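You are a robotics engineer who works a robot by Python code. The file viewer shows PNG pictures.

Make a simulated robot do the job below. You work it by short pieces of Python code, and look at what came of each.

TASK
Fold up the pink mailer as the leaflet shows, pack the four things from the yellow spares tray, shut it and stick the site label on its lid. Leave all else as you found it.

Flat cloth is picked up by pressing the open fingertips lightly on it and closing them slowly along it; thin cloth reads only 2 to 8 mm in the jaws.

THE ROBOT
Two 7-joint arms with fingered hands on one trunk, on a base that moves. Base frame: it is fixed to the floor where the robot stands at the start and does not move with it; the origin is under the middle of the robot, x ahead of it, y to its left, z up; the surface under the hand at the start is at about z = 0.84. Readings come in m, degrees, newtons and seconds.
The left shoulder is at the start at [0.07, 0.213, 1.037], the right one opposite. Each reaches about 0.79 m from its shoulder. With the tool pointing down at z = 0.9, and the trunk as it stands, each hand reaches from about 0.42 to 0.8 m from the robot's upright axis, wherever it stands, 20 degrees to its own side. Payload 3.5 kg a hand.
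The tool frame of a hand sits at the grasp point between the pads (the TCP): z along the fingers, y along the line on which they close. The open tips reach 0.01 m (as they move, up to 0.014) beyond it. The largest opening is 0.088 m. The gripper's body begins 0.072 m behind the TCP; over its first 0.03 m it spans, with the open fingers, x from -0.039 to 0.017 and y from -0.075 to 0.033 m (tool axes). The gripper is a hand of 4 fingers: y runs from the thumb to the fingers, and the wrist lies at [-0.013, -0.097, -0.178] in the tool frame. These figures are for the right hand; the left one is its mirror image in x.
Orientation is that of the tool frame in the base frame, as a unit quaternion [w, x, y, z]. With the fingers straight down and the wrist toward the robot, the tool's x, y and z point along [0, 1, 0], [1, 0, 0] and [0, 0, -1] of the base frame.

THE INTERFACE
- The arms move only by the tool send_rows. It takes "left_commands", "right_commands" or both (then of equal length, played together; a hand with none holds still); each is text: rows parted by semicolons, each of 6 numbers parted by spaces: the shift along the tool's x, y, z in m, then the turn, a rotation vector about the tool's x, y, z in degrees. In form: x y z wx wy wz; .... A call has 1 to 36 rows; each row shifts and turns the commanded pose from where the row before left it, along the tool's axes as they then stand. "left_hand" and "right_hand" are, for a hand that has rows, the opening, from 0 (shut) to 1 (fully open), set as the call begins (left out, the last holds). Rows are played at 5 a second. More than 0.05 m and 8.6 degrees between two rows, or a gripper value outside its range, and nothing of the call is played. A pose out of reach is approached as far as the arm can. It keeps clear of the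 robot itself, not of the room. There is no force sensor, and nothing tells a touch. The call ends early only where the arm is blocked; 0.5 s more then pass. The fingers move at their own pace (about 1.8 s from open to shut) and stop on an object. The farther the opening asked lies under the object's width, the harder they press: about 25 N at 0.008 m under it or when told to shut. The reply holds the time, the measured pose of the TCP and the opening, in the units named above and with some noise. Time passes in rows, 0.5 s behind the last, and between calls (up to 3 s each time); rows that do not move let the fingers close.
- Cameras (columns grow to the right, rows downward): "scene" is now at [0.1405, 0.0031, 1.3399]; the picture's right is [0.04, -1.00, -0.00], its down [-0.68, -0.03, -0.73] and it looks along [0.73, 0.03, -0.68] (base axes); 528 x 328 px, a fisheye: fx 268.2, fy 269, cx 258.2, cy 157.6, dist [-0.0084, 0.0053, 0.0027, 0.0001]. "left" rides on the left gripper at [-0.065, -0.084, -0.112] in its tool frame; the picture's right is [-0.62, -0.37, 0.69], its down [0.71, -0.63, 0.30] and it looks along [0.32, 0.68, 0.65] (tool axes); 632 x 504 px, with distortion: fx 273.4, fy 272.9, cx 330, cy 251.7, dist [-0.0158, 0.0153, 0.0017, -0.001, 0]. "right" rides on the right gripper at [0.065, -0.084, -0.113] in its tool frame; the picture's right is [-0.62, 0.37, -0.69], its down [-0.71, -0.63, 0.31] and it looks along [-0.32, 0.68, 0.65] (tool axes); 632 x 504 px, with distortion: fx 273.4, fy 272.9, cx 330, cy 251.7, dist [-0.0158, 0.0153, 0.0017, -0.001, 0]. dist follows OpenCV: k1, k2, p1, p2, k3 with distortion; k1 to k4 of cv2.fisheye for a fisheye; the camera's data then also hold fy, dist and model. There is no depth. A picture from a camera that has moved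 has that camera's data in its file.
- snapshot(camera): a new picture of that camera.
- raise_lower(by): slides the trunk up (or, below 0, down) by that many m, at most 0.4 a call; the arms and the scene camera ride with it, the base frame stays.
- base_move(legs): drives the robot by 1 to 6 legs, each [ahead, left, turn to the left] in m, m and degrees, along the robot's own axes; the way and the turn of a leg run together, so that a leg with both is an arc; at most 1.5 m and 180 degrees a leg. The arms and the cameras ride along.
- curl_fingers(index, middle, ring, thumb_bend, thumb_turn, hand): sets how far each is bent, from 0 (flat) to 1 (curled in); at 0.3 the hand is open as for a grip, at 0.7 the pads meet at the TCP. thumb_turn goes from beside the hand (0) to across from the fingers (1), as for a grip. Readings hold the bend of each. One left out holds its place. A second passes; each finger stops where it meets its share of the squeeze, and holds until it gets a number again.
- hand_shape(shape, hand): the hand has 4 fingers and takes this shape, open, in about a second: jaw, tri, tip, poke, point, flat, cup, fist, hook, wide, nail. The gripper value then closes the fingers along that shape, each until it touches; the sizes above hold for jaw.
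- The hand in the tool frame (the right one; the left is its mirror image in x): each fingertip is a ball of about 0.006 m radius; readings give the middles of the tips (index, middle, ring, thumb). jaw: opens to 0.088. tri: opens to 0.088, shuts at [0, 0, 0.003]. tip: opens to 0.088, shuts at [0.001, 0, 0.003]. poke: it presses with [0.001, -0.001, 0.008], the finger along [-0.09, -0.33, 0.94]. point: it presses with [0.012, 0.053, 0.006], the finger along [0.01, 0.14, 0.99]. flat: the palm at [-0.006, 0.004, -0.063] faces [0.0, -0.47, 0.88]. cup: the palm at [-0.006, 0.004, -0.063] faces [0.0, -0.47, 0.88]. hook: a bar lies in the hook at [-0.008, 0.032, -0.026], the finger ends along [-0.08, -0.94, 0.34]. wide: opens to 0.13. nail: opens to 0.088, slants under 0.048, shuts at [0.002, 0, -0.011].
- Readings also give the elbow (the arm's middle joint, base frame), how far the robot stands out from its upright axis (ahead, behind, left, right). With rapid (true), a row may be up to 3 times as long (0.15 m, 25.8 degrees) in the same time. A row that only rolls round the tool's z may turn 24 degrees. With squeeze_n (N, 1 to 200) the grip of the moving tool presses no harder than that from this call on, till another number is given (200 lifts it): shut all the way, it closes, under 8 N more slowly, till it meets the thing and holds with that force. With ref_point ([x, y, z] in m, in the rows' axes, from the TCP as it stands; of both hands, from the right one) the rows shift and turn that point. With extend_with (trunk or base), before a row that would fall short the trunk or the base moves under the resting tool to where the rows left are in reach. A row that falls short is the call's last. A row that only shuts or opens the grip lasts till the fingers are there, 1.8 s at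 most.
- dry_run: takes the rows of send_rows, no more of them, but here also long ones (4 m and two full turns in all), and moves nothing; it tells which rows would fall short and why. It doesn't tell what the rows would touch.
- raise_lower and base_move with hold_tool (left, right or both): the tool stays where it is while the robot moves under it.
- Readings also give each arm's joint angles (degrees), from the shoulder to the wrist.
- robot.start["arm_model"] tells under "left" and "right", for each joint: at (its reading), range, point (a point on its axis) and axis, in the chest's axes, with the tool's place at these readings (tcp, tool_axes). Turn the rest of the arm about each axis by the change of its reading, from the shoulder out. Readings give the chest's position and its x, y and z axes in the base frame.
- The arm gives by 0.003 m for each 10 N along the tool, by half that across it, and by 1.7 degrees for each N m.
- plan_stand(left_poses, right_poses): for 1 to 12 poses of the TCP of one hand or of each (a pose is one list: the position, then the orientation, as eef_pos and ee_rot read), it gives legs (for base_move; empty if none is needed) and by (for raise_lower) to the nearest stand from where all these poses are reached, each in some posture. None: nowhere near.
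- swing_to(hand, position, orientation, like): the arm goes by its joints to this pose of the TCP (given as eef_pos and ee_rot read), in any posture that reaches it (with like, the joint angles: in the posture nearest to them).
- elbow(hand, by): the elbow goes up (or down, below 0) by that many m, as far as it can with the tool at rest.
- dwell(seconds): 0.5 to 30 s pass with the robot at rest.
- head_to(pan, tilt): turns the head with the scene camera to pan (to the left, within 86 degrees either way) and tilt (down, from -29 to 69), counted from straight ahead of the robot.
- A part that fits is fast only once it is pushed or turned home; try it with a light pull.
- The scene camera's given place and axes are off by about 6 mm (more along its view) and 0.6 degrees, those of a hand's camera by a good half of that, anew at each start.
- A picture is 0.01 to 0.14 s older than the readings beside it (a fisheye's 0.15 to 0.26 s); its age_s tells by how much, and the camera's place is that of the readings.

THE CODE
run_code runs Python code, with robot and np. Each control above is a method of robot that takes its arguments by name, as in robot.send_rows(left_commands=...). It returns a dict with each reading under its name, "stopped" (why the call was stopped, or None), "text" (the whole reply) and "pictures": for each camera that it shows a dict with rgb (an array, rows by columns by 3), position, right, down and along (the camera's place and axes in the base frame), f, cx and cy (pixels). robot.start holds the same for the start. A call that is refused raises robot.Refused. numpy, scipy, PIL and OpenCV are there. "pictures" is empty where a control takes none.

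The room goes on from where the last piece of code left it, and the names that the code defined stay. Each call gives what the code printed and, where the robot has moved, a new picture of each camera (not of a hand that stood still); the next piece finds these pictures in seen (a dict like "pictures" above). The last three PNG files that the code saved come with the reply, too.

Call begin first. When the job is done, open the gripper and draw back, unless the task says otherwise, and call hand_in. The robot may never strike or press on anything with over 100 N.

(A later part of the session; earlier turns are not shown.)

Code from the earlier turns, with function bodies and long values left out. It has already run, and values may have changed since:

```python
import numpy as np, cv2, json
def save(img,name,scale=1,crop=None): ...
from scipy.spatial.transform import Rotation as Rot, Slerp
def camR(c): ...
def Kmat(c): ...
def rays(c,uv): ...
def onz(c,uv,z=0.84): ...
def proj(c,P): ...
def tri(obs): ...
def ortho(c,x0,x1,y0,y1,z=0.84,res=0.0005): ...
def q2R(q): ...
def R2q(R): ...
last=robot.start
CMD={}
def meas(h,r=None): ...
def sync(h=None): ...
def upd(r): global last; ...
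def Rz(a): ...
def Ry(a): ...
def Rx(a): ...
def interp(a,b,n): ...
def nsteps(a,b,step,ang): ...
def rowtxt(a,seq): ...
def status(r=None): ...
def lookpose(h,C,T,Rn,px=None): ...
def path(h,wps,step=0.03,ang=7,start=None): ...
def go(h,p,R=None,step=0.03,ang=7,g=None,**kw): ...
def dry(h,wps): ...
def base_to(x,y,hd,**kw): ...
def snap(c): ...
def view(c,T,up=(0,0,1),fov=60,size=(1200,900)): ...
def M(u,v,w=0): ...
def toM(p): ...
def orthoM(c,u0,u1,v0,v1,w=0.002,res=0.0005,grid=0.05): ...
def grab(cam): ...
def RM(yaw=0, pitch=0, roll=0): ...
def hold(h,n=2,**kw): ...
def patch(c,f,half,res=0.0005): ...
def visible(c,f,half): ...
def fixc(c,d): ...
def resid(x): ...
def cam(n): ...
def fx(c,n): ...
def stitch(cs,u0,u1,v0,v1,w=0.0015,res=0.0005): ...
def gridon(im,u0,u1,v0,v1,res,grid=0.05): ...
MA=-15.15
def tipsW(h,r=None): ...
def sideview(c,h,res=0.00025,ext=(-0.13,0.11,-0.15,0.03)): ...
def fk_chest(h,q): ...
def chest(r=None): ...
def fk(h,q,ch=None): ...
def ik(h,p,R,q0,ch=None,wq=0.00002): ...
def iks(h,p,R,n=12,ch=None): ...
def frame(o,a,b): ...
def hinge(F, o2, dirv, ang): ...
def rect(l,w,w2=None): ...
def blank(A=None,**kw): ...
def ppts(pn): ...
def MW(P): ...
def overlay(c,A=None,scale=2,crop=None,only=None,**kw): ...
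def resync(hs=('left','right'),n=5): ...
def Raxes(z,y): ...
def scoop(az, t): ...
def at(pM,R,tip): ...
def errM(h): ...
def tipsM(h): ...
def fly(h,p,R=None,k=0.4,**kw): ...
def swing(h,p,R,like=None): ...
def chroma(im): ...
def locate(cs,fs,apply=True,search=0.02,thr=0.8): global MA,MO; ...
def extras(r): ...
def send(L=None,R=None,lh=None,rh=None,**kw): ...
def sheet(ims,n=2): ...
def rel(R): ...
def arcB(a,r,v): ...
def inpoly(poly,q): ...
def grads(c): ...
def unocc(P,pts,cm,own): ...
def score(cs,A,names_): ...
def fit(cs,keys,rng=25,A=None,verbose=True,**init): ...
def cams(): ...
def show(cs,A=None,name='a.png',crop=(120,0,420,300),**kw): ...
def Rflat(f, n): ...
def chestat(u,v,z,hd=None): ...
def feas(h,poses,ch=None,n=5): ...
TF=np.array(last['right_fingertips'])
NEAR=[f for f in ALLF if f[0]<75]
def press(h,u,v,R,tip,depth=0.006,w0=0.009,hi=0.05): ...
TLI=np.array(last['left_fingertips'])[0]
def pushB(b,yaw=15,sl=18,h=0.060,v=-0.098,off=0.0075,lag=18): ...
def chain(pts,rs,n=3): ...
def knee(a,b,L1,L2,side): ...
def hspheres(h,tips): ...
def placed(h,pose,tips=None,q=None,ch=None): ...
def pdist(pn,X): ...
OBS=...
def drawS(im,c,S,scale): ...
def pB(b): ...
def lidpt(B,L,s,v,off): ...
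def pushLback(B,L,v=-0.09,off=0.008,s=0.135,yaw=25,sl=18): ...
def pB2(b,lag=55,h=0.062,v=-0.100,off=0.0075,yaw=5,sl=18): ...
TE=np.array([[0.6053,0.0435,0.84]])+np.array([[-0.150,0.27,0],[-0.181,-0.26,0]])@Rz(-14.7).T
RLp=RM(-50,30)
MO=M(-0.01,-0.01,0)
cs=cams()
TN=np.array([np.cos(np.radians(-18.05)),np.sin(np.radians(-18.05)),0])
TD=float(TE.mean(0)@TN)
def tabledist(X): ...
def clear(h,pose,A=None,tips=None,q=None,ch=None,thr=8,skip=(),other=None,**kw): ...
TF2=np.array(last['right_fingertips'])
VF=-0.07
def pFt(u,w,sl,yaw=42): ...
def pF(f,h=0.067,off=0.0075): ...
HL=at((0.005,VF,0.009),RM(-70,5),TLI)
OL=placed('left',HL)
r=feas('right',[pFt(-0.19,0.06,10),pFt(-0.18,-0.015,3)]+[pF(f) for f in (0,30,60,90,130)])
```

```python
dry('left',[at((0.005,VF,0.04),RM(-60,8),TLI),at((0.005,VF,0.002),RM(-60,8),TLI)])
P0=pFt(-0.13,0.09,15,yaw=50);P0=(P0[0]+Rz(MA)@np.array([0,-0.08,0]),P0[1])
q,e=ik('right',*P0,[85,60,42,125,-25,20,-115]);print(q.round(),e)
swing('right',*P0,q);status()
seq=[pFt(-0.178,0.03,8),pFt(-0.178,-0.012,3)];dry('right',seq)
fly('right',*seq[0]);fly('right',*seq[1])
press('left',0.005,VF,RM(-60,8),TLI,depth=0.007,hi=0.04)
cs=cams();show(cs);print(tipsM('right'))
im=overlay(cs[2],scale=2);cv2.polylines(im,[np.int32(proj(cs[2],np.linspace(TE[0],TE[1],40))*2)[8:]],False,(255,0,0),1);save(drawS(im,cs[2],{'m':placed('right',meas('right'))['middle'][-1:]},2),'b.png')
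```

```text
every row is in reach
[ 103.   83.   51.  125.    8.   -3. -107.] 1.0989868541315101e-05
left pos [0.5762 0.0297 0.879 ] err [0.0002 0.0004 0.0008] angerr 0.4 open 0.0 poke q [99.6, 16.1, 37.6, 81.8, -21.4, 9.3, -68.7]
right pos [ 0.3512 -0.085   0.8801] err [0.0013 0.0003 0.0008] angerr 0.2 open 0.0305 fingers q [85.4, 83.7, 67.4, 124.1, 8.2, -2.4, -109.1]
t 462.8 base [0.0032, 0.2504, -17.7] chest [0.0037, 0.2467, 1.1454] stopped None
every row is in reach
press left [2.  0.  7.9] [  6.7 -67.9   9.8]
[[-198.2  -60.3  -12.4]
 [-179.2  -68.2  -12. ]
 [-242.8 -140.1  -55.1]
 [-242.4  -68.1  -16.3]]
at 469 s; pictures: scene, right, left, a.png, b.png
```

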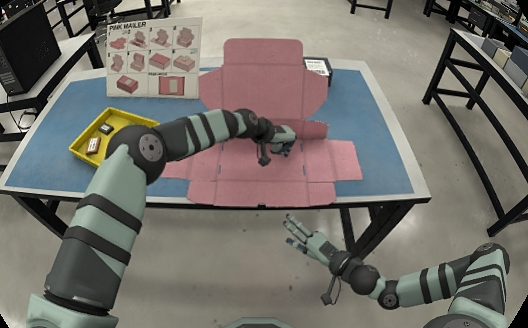

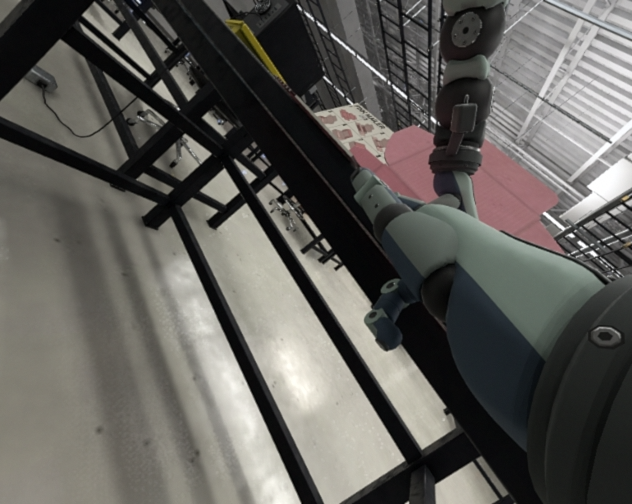

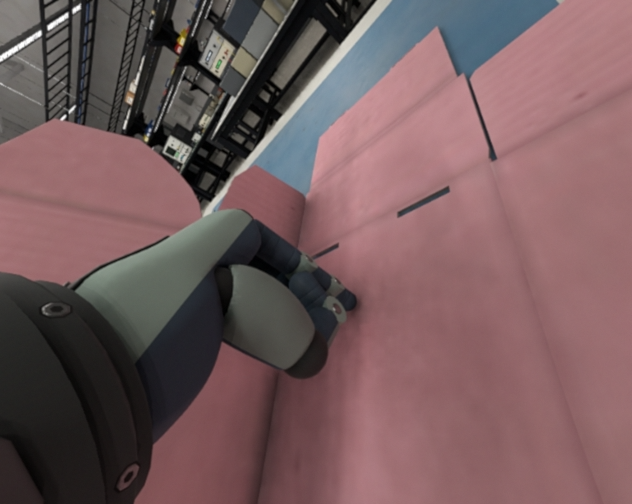

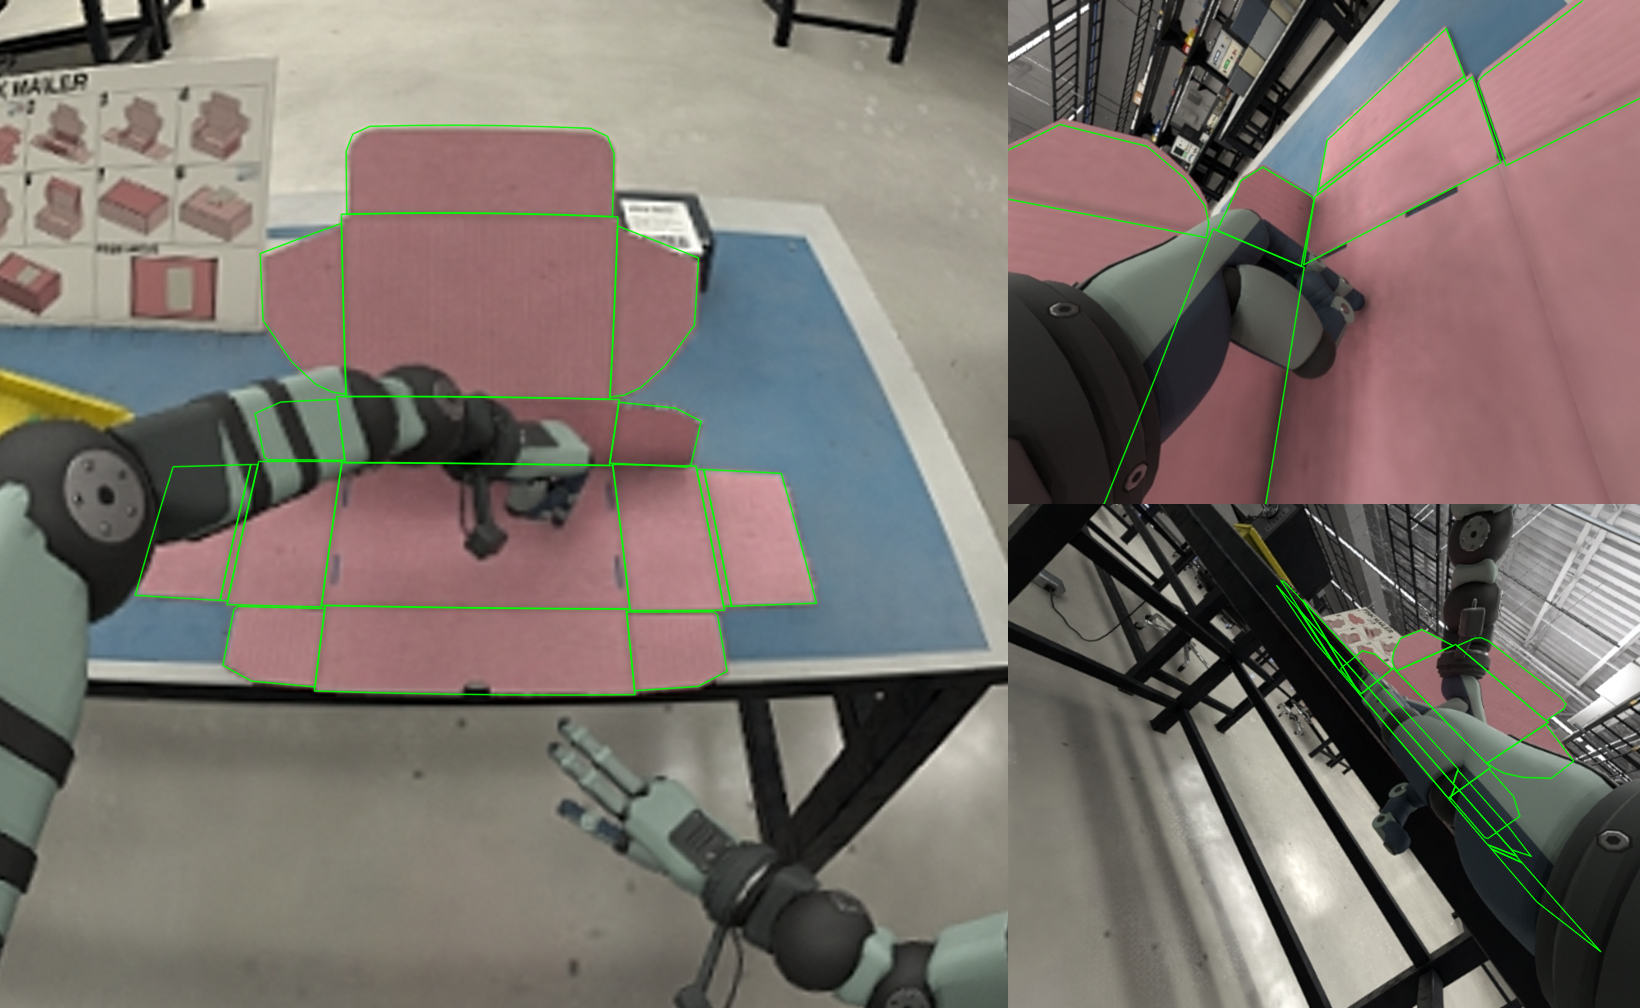

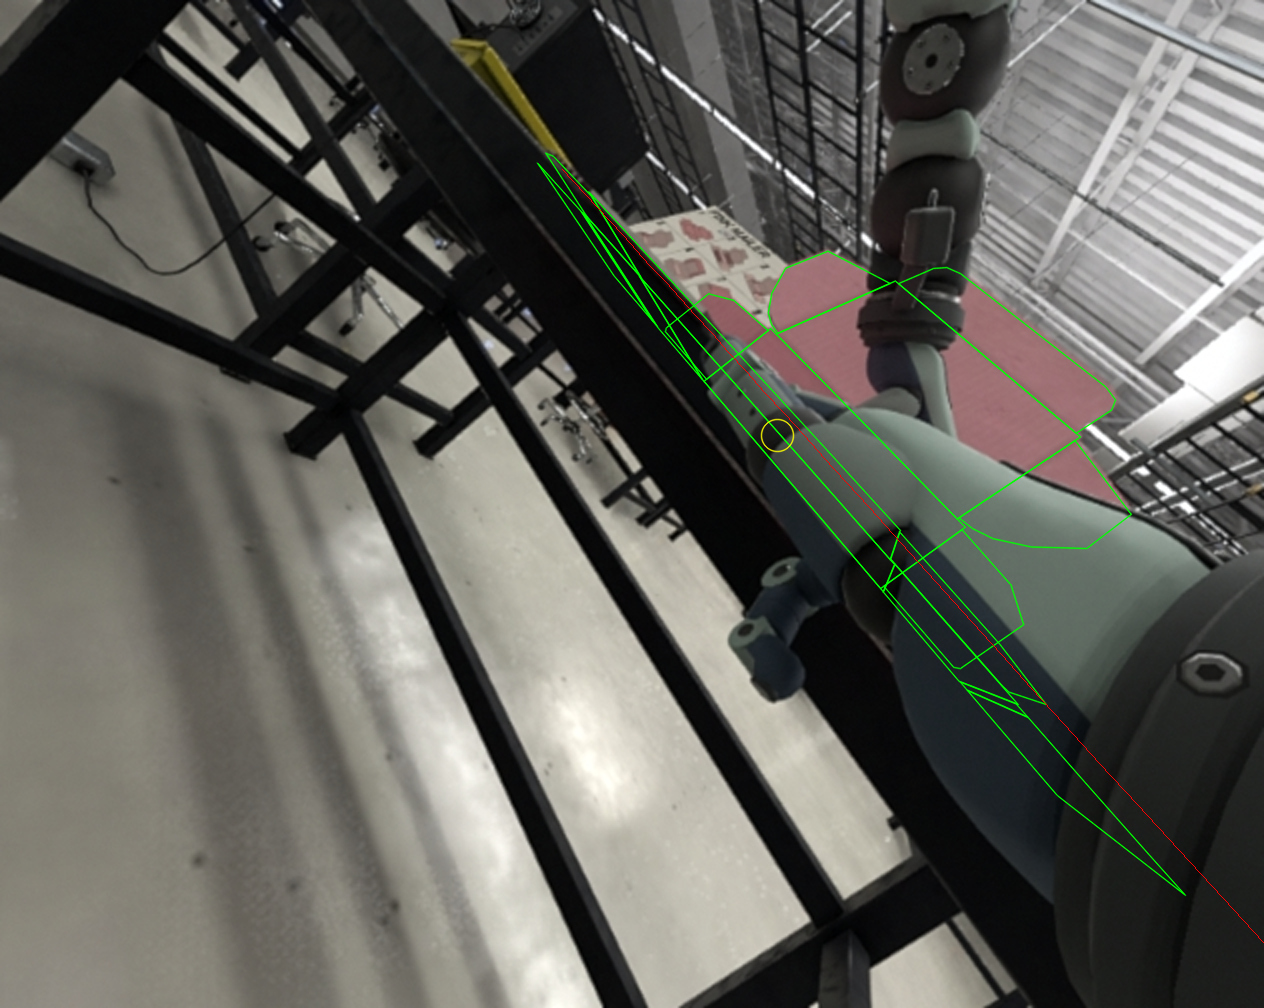

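```python
for u,w in [(-0.162,-0.012),(-0.158,-0.012),(-0.156,-0.011),(-0.156,-0.002),(-0.1545,0.004),(-0.151,0.009),(-0.146,0.015)]:
    go('right',*pFt(u,w,3),step=0.003);print(u,w,errM('right'),tipsM('right')[1],last['right_fingertips'][1])
cs=cams();A1=fit(cs[:2],['F'],F=15,rng=18);show(cs,A1)
```

```text
-0.162 -0.012 [ 0.4  0.7 -0.1] [-161.6  -69.3  -12. ] [-0.009, 0.0886, -0.0162]
-0.158 -0.012 [-0.  -0.9 -0.6] [-158.4  -68.9  -12.1] [-0.0074, 0.0898, -0.0158]
-0.156 -0.011 [-1.5 -1.4 -1.1] [-158.1  -70.7  -12.1] [-0.0082, 0.0887, -0.0156]
-0.156 -0.002 [-0.9 -0.7 -0.1] [-158.2  -69.4   -4.4] [-0.0074, 0.0872, -0.0142]
-0.1545 0.004 [-1.5 -0.4 -0.8] [-158.   -67.1   -4.2] [-0.0058, 0.0848, -0.0099]
-0.151 0.009 [-0.8  1.6  0.3] [-154.8  -66.1    4.6] [-0.0058, 0.0853, -0.0126]
-0.146 0.015 [-0.6  0.1 -2. ] [-148.3  -69.     8.4] [-0.0073, 0.0854, -0.0128]
{'F': 15.5}
at 477 s; pictures: scene, right, a.png
```

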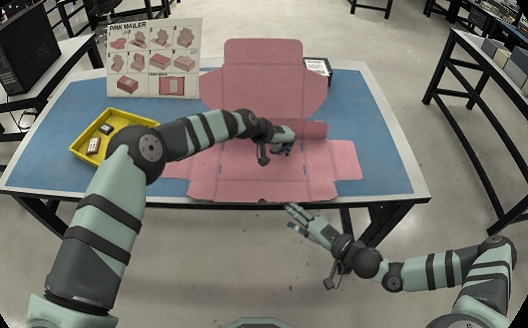

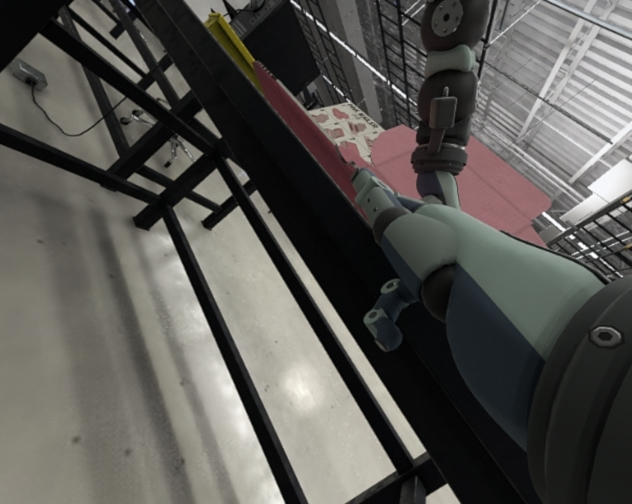

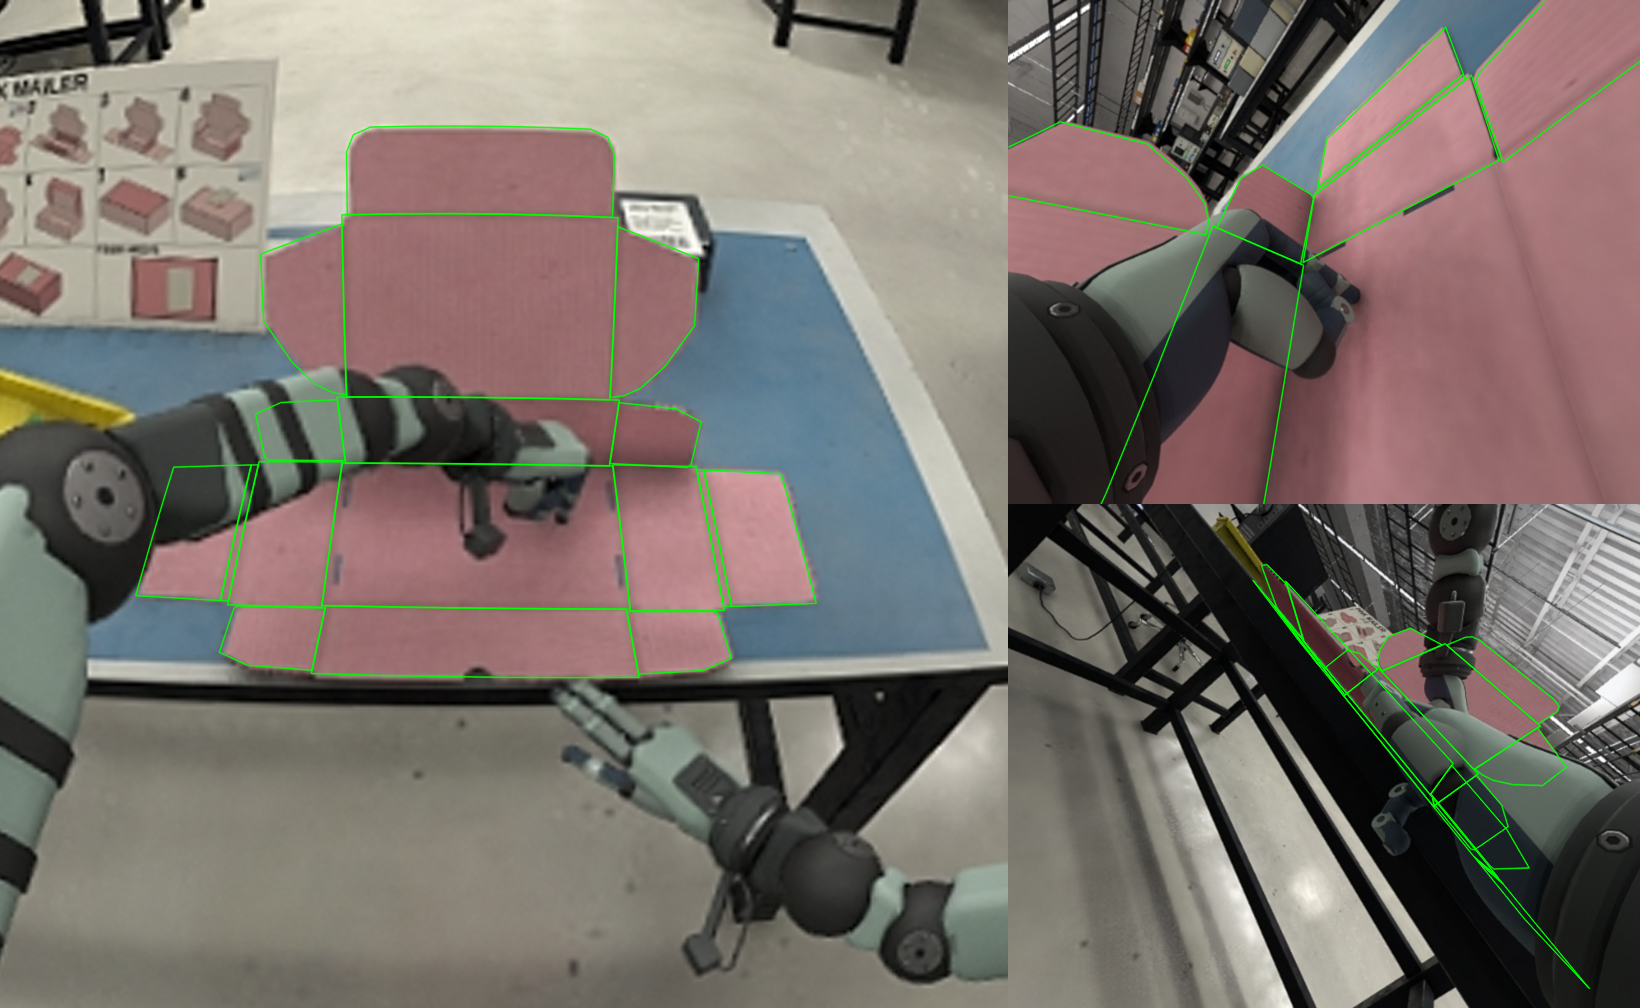

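```python
send(R=path('right',[pF(f,h=0.063) for f in (24,32,40,50,60,70,80,90)],step=0.005,ang=4));print(errM('right'),errM('left'),tipsM('right')[1])
cs=cams();A1=fit(cs,['F'],F=85,rng=18)
send(R=path('right',[pF(f,h=0.063) for f in (100,110,118,125)],step=0.004,ang=4));print(errM('right'),errM('left'),tipsM('right')[1])
cs=cams();A1=fit(cs,['F'],F=120,rng=15);show(cs,A1)
```

```text
[-0.2  0.5  0.2] [ 3.6 -0.7  7.6] [-92.1 -68.   57.9]
{'F': 83.5}
[-0.2  0.3  2.4] [ 3.6 -0.7  7.6] [-54.6 -67.1  57. ]
{'F': 120.0}
at 485 s; pictures: scene, right, a.png
```

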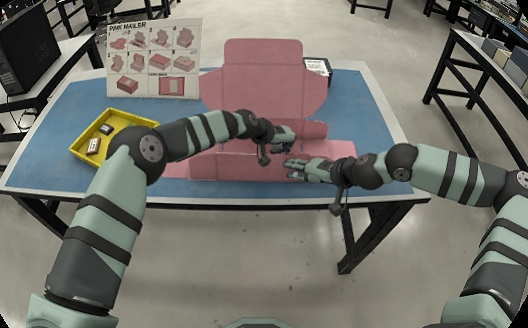

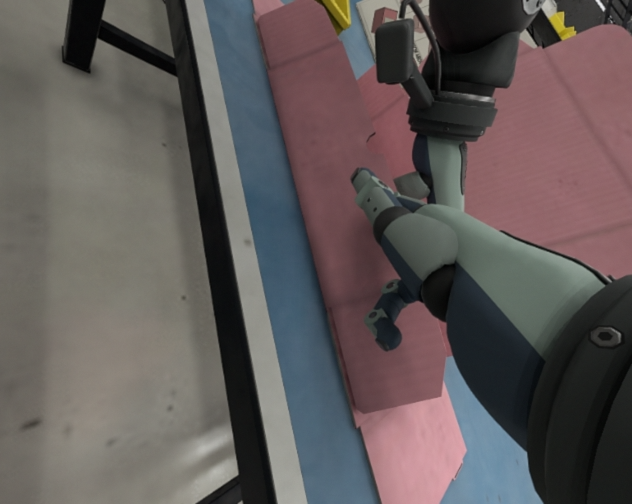

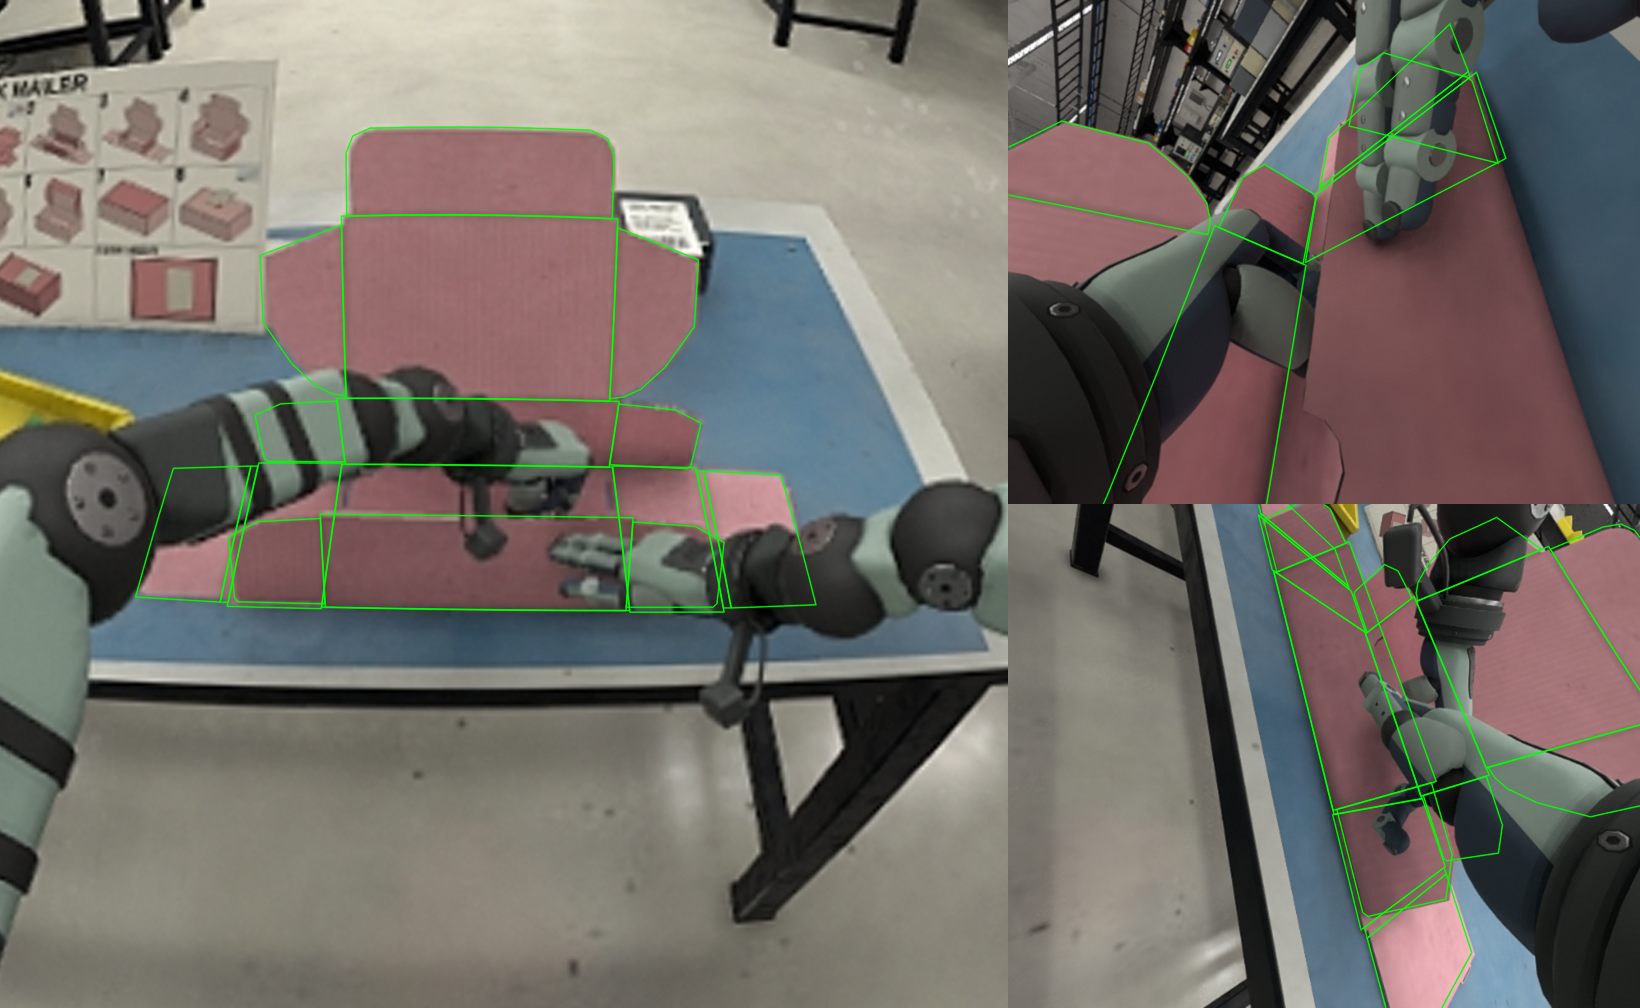

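```python
def relF(fs=(115,105,95,85,75,62)):
    send(R=path('right',[pF(f,h=0.063) for f in fs],step=0.006,ang=5));upd(robot.dwell(seconds=1))
    cs=cams();return cs,fit(cs,['F'],F=85,rng=15)
cs,ANG=relF();pk=125
for it in range(3):
    if ANG['F']>=87.5: break
    pk=min(pk+(89-ANG['F'])*0.95,140)
    send(R=path('right',[pF(f,h=0.063) for f in (75,85,95,105,115,pk)],step=0.005,ang=5));print('peak cmd',pk)
    cs,ANG=relF()
show(cs)
```

```text
{'F': 78.0}
peak cmd 135.45
{'F': 89.0}
at 498 s; pictures: scene, right, a.png
```

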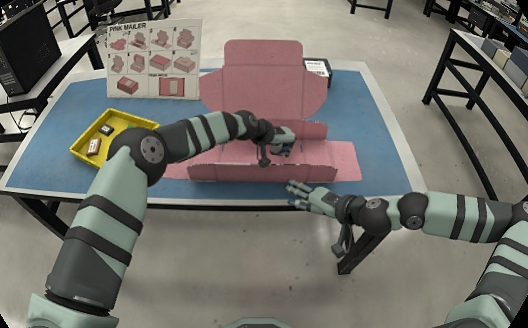

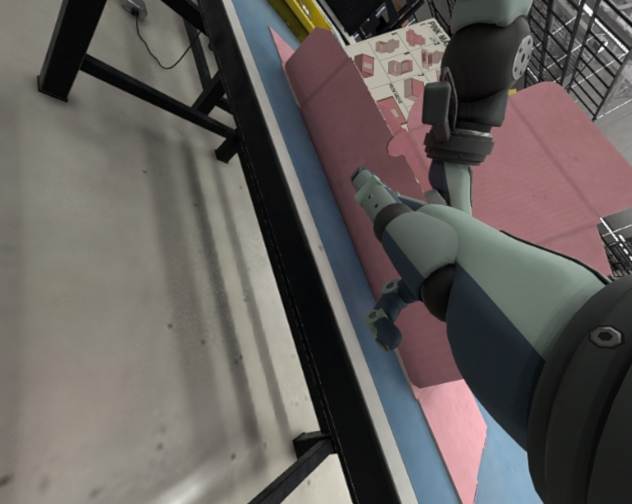

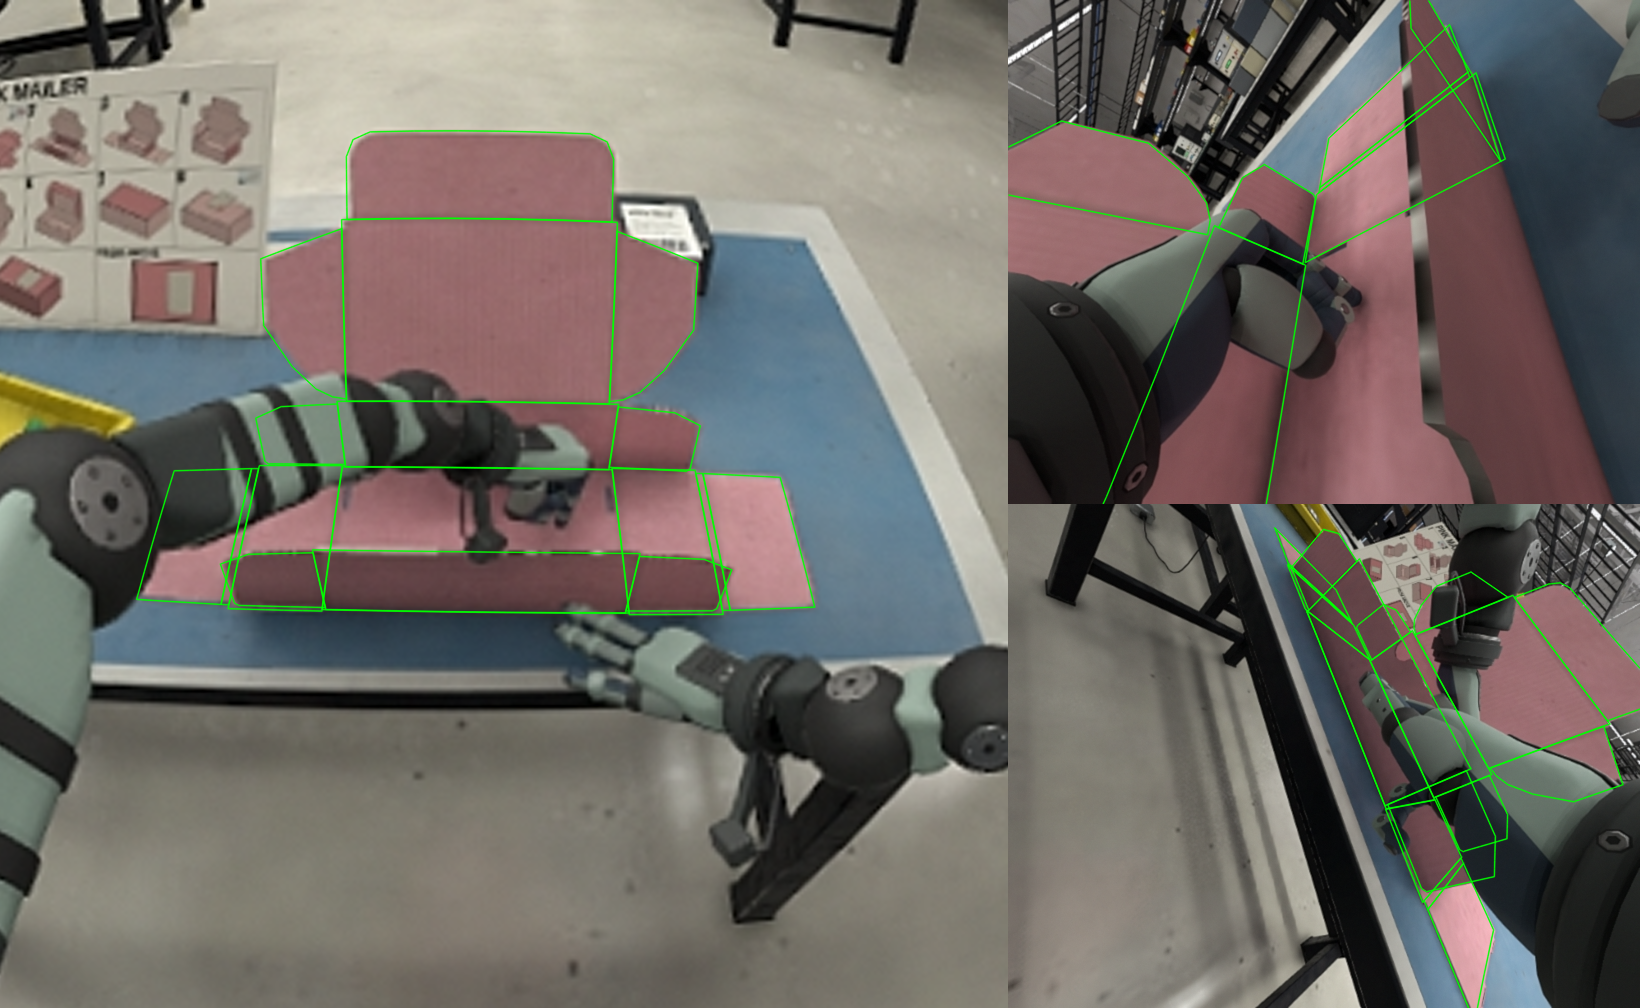

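```python
p,R=CMD['right'];go('right',p+Rz(MA)@np.array([0.0,-0.16,0.12]),Rz(15)@R)
go('left',*at((0.005,VF,0.05),RM(-60,8),TLI));go('left',*at((-0.02,0.03,0.17),RM(-60,8),TLI))
upd(robot.hand_shape(shape='point',hand='right'));upd(robot.dwell(seconds=2.5));TP=np.array(last['right_fingertips']);print(TP,last['right_bend'])
PD=TP[0]-np.array([0.006,0.027,-0.066]);PD/=np.linalg.norm(PD);print(PD)
def mir(h,v): v=np.array(v,float);return v*[-1,1,1] if h=='left' else v
def Rpoint(h,az,sl,roll=0):
    # index points to azimuth az (deg from +u toward +v), sl below level; roll 0 = palm down; given for the right hand, mirrored for the left
    y,s_=np.radians(az),np.radians(sl);f=np.array([np.cos(y)*np.cos(s_),np.sin(y)*np.cos(s_),-np.sin(s_)])
    n=np.array([-np.cos(y)*np.sin(s_),-np.sin(y)*np.sin(s_),-np.cos(s_)]);n=Rot.from_rotvec(f*np.radians(roll)).apply(n)
    pn=np.array([0,-1,0.]);pn-=PD*(pn@PD);pn/=np.linalg.norm(pn)
    R=np.c_[f,n,np.cross(f,n)]@np.c_[PD,pn,np.cross(PD,pn)].T
    if h=='left': R=np.diag([1,-1,1.])@R@np.diag([-1,1,1.])
    return Rz(MA)@R
def earpose(nm,a,l=0.060,w=0.027,off=0.008,az=90,sl=50,roll=90,tip=None):
    h='left' if nm[1]=='L' else 'right';su=1 if nm[0]=='B' else -1;sv=1 if nm[1]=='L' else -1;a=np.radians(a)
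    d=np.array([-su*np.sin(a),sv*np.cos(a),0]);n=np.array([su*np.cos(a),sv*np.sin(a),0])
    return at(np.array([su*0.0795,sv*0.1202,w])+l*d+off*n,Rpoint(h,az,sl,roll),mir(h,TP[0]) if tip is None else tip)
ch=chestat(-0.50,0,1.14)
for nm,azf,sl,roll in [('BR',[110,100,85],35,90),('BR',[110,100,85],35,45),('FR',[55,75,95],45,90),('FR',[55,75,95],45,45)]:
    ps=[earpose(nm,a,az=np.interp(a,[0,60,130],azf),sl=sl,roll=roll) for a in (0,30,60,90,110,132)]
    print(nm,roll,feas('right',ps,ch,n=4)[0])
    for a,P_ in zip((0,30,60,90,110,132),ps): print('   ',a,clear('right',P_,**{nm:a,**({'BR':90} if nm=='FR' else {})}))
```

```text
[[ 0.0104  0.0491  0.002 ]
 [-0.0079 -0.0066 -0.0483]
 [-0.0216 -0.0082 -0.0533]
 [ 0.0148  0.0259 -0.0227]] [0.29, 1.0, 1.0, 0.98, 0.87]
[0.0614 0.3085 0.9492]
BR 90 [47. 54. 57. 44. 39. 37.]
    0 index/BR:0 thumb/BR:2
    30 index/BR:0
    60 index/BR:0
    90 index/BR:1
    110 index/BR:1
    132 index/BR:1
Traceback (most recent call last):
  File "code76", line 22, in <module>
    print(nm,roll,feas('right',ps,ch,n=4)[0])
                  ~~~~~~~~~~~~~~~~~~~~~~~^^^
TypeError: 'NoneType' object is not subscriptable
at 506 s; pictures: scene, right, left
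```

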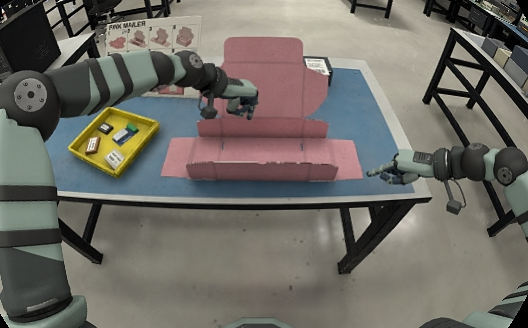

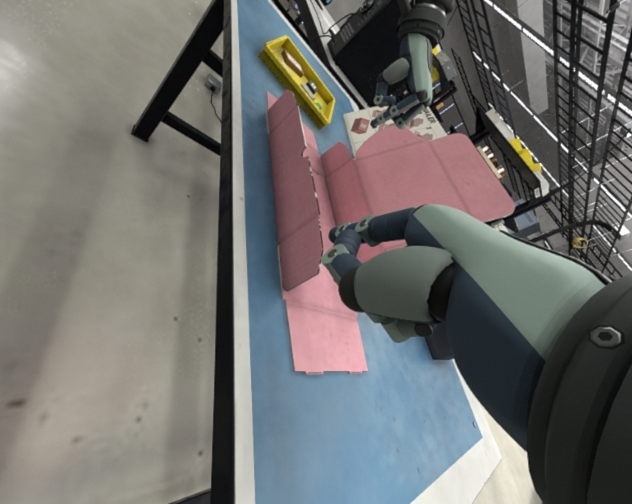

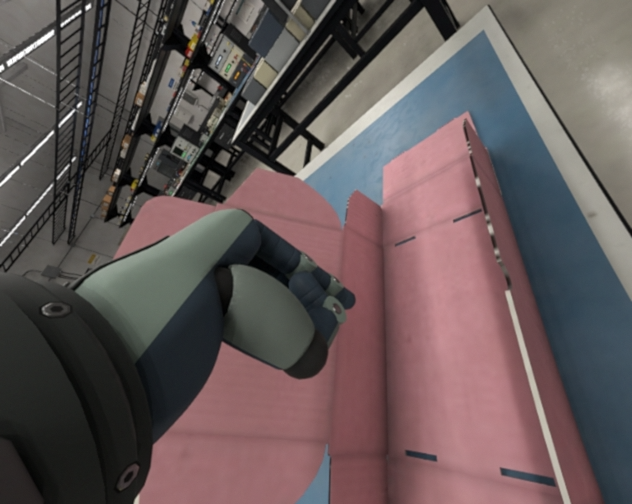

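```python
for nm,azf,sl,roll in [('FR',[60,80,100],45,90),('FR',[60,85,110],35,90),('FR',[60,80,100],45,135)]:
    ps=[earpose(nm,a,az=np.interp(a,[0,60,130],azf),sl=sl,roll=roll) for a in (0,30,60,90,110,132)]
    r=feas('right',ps,ch,n=4);print(nm,roll,r and (r[0],r[1][0],r[1][-1]))
    for a,P_ in zip((0,30,60,90,110,132),ps): print('   ',a,clear('right',P_,thr=12,**{nm:a,**({'BR':90} if nm=='FR' else {})}))
go('right',CMD['right'][0]+Rz(MA)@np.array([-0.02,-0.06,0.03]))
go('left',*at((-0.12,0.10,0.17),RM(-60,8),TLI))
b=M(-0.50,0.0);base_to(b[0],b[1],-18.5);upd(robot.head_to(pan=0,tilt=56));status()
```

```text
FR 90 None
    0 index/FR:-3
    30 index/FR:1
    60 index/FR:1
    90 index/FR:1
    110 index/FR:0 index/BR:7
    132 index/FR:0 thumb/FR:2 thumb/F:9
FR 90 (array([ 3., 15., 27., 36., 41., 44.]), array([ 94.,  90.,  44., 141.,  -0.,  22., -39.]), array([ 98.,  54.,  52., 100.,  12., -32., -43.]))
    0 index/FR:-2
    30 index/FR:1
    60 index/FR:1
    90 index/FR:1
    110 index/FR:0 index/BR:5
    132 index/FR:0 index/BR:7
FR 135 (array([ 1., 11., 20., 26., 28., 29.]), array([138.,  52.,  19., 143.,  23.,  21.,  53.]), array([125.,  35.,  30., 115.,  14., -14.,  24.]))
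    0 index/FR:1 thumb/FR:11
    30 index/FR:1
    60 index/FR:1
    90 index/FR:1 thumb/FR:6
    110 index/FR:0 thumb/FR:1 index/BR:10 middle/FR:12
    132 thumb/FR:-5 middle/FR:-1 index/FR:0 ring/F:2 ring/FR:2 middle/F:6
left pos [0.6233 0.1313 1.0116] err [-0.0019  0.0002 -0.0012] angerr 0.0 open 0.0 poke q [142.7, 30.0, 25.8, 109.0, -1.2, -19.0, -63.4]
right pos [ 0.3978 -0.2553  1.0068] err [-0.0005  0.0003  0.0002] angerr 0.0 open 0.0 point q [119.9, 92.1, 78.7, 108.4, 63.0, -33.4, -114.5]
t 511.8 base [0.1178, 0.2027, -18.3] chest [0.1161, 0.2028, 1.1362] stopped None
at 512 s; pictures: scene, right, left
```

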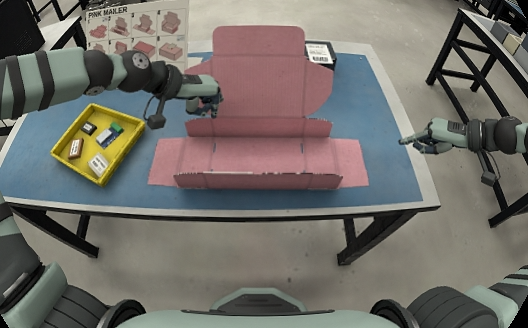

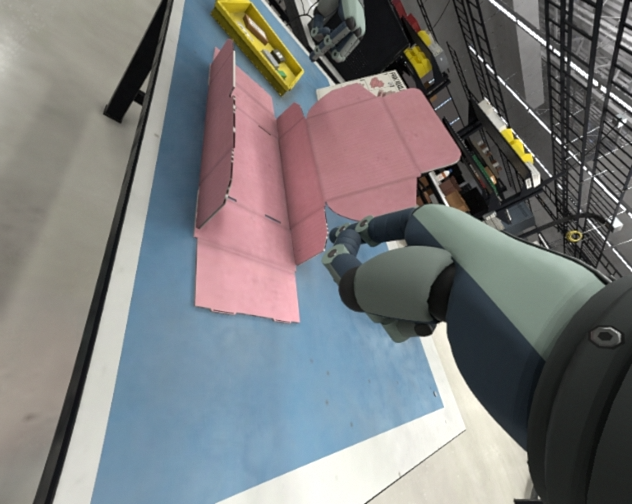

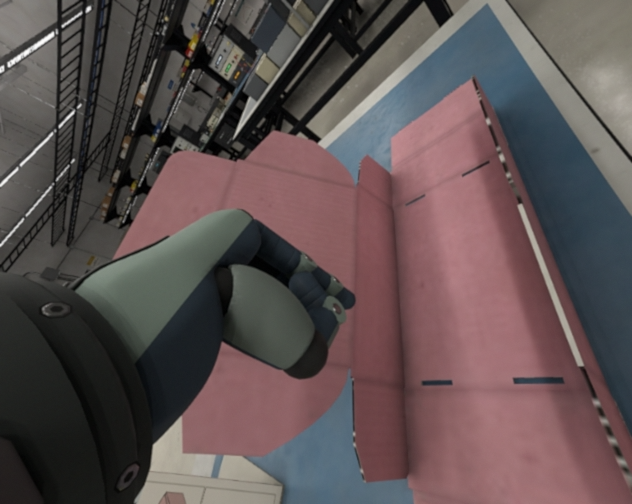

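```python
def fitpose(cs,A=None,nms=None,rng=0.004,verbose=True):
    global MO,MA
    A=A or ANG;nms=nms or [k for k in blank(A) if k not in('PL','PR','T')];O0,A0=MO.copy(),MA
    for it in range(2):
        for k in range(3):
            Oc,Ac=MO.copy(),MA;xs=np.linspace(-1,1,9)*(rng if it==0 else rng/3);sc_=[]
            def setp(x):
                global MO,MA
                MO=Oc+(Rz(Ac)[:,k]*x if k<2 else 0);MA=Ac+(np.degrees(x/0.18) if k==2 else 0)
            for x in xs: setp(x);sc_.append(score(cs,A,nms))
            setp(xs[int(np.argmax(sc_))])
    if verbose: print('pose d',((MO-O0)@Rz(A0)*1000).round(1)[:2],round(MA-A0,2))
cs=cams();fitpose(cs);ANG=fit(cs,['F','B','L','T','FL','FR','BL','BR'],rng=6)
def eB(a,nm='BR',**k): return earpose(nm,a,az=np.interp(a,[0,60,130],[112,100,85]),sl=35,roll=90,**k)
def eF(a,nm='FR',**k): return earpose(nm,a,az=np.interp(a,[0,60,130],[72,90,108]),sl=35,roll=90,l=np.interp(a,[0,40],[0.068,0.06]),**k)
def shift(P,d): return (P[0]+Rz(MA)@np.array(d,float),P[1])
pre=shift(eB(0),(0.012,-0.045,0.0));pre0=shift(pre,(-0.03,-0.03,0.10))
o=iks('right',*pre0,n=6);print(o[0]);print(clear('right',pre),clear('right',pre0))
HOLD=RM(-65,5)
print(clear('left',at((0.0,0.01,0.009),HOLD,TLI),thr=15))
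press('left',0.0,0.01,HOLD,TLI,depth=0.006,hi=0.10)
swing('right',*pre0,o[0][1]);fly('right',*pre);fly('right',*shift(eB(0),(0.012,0,0)))
cs=cams();show(cs);status()
```

```text
pose d [-0. -3.] 0.11
{'F': 89.0, 'B': 86.0, 'L': -24.0, 'T': 2.0, 'FL': 1.0, 'FR': 0.0, 'BL': 0.5, 'BR': 2.5}
(np.float64(35.128295852582426), array([106.0488,  45.2485,  43.9704,  51.8604,  17.3985, -79.8717, -49.0872]), array([-0.2109, -0.4072,  0.3374]))
 
index/base:-1 index/table:2
press left [ 0.6 -1.7  6. ] [ 0.8 10.7  8. ]
left pos [0.5952 0.0521 0.851 ] err [ 0.0006 -0.0007  0.0062] angerr 0.5 open 0.0 poke q [116.0, 13.3, 28.4, 99.8, -7.9, -2.3, -67.0]
right pos [ 0.5807 -0.1829  0.8699] err [0.0003 0.0003 0.0007] angerr 0.1 open 0.0 point q [87.5, 34.6, 54.6, 42.3, 12.3, -71.9, -47.8]
t 519.8 base [0.1179, 0.2027, -18.3] chest [0.1164, 0.2033, 1.137] stopped None
at 520 s; pictures: scene, right, left, a.png
```

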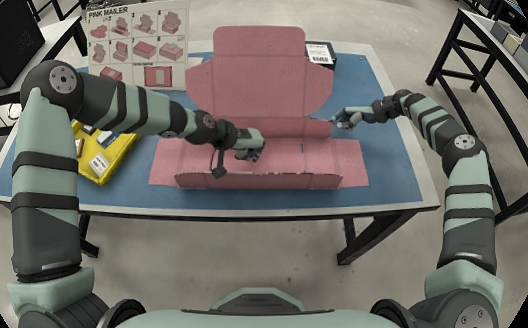

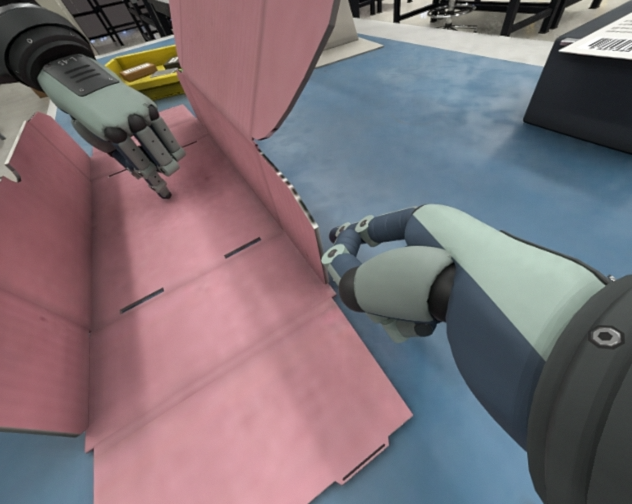

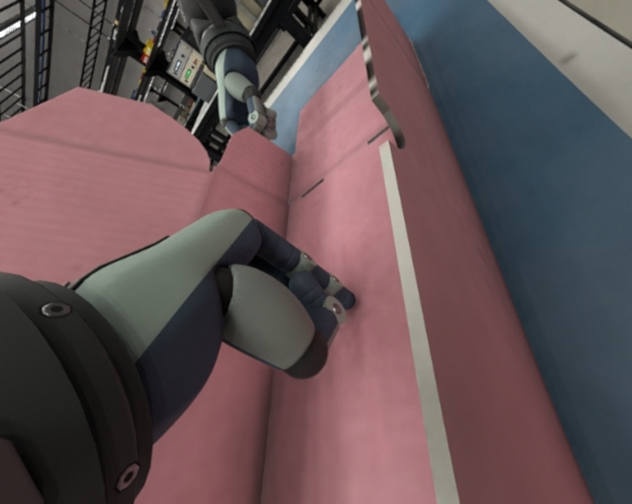

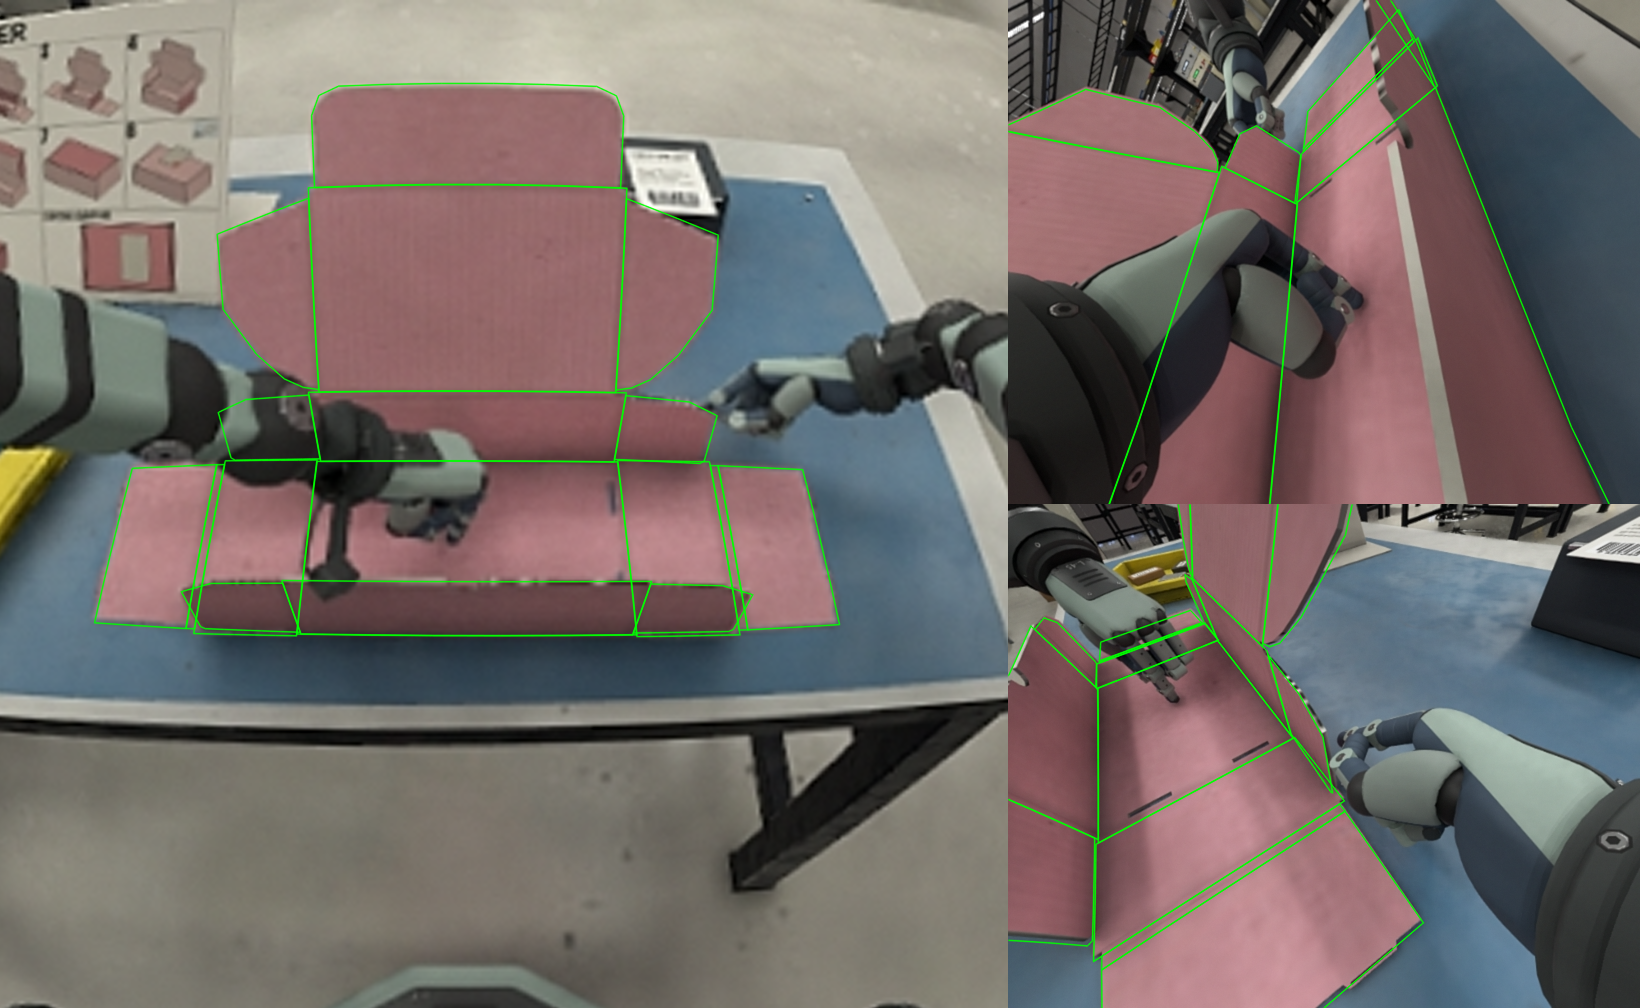

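```python
def foldear(nm,fn,pk,a0=0,look=True):
    h='left' if nm[1]=='L' else 'right';k='L' if h=='left' else 'R'
    up=[fn(a,nm) for a in list(np.arange(a0,pk-4,10))+[pk]]
    send(**{k:path(h,up,step=0.005,ang=5)});e=errM(h)
    if look:
        cs=cams();A1=fit(cs,[nm],rng=15,verbose=False,**{nm:pk-4});print('peak',A1[nm],e);show(cs,A1,'b.png')
    send(**{k:path(h,[fn(a,nm) for a in np.arange(pk-10,58,-10)],step=0.007,ang=6)});upd(robot.dwell(seconds=1))
    cs=cams();A=fit(cs,[nm],rng=20,verbose=False,**{nm:88});A=fit(cs,[nm[0],nm],A=A,rng=5);return cs,A
dry('right',[eB(a) for a in (0,30,60,90,130)])
cs,ANG=foldear('BR',eB,130);show(cs)
```

```text
every row is in reach
peak 134.0 [-0.1 -0.1 -0.3]
{'B': 84.0, 'BR': 89.5}
at 534 s; pictures: scene, right, left, b.png, a.png
```

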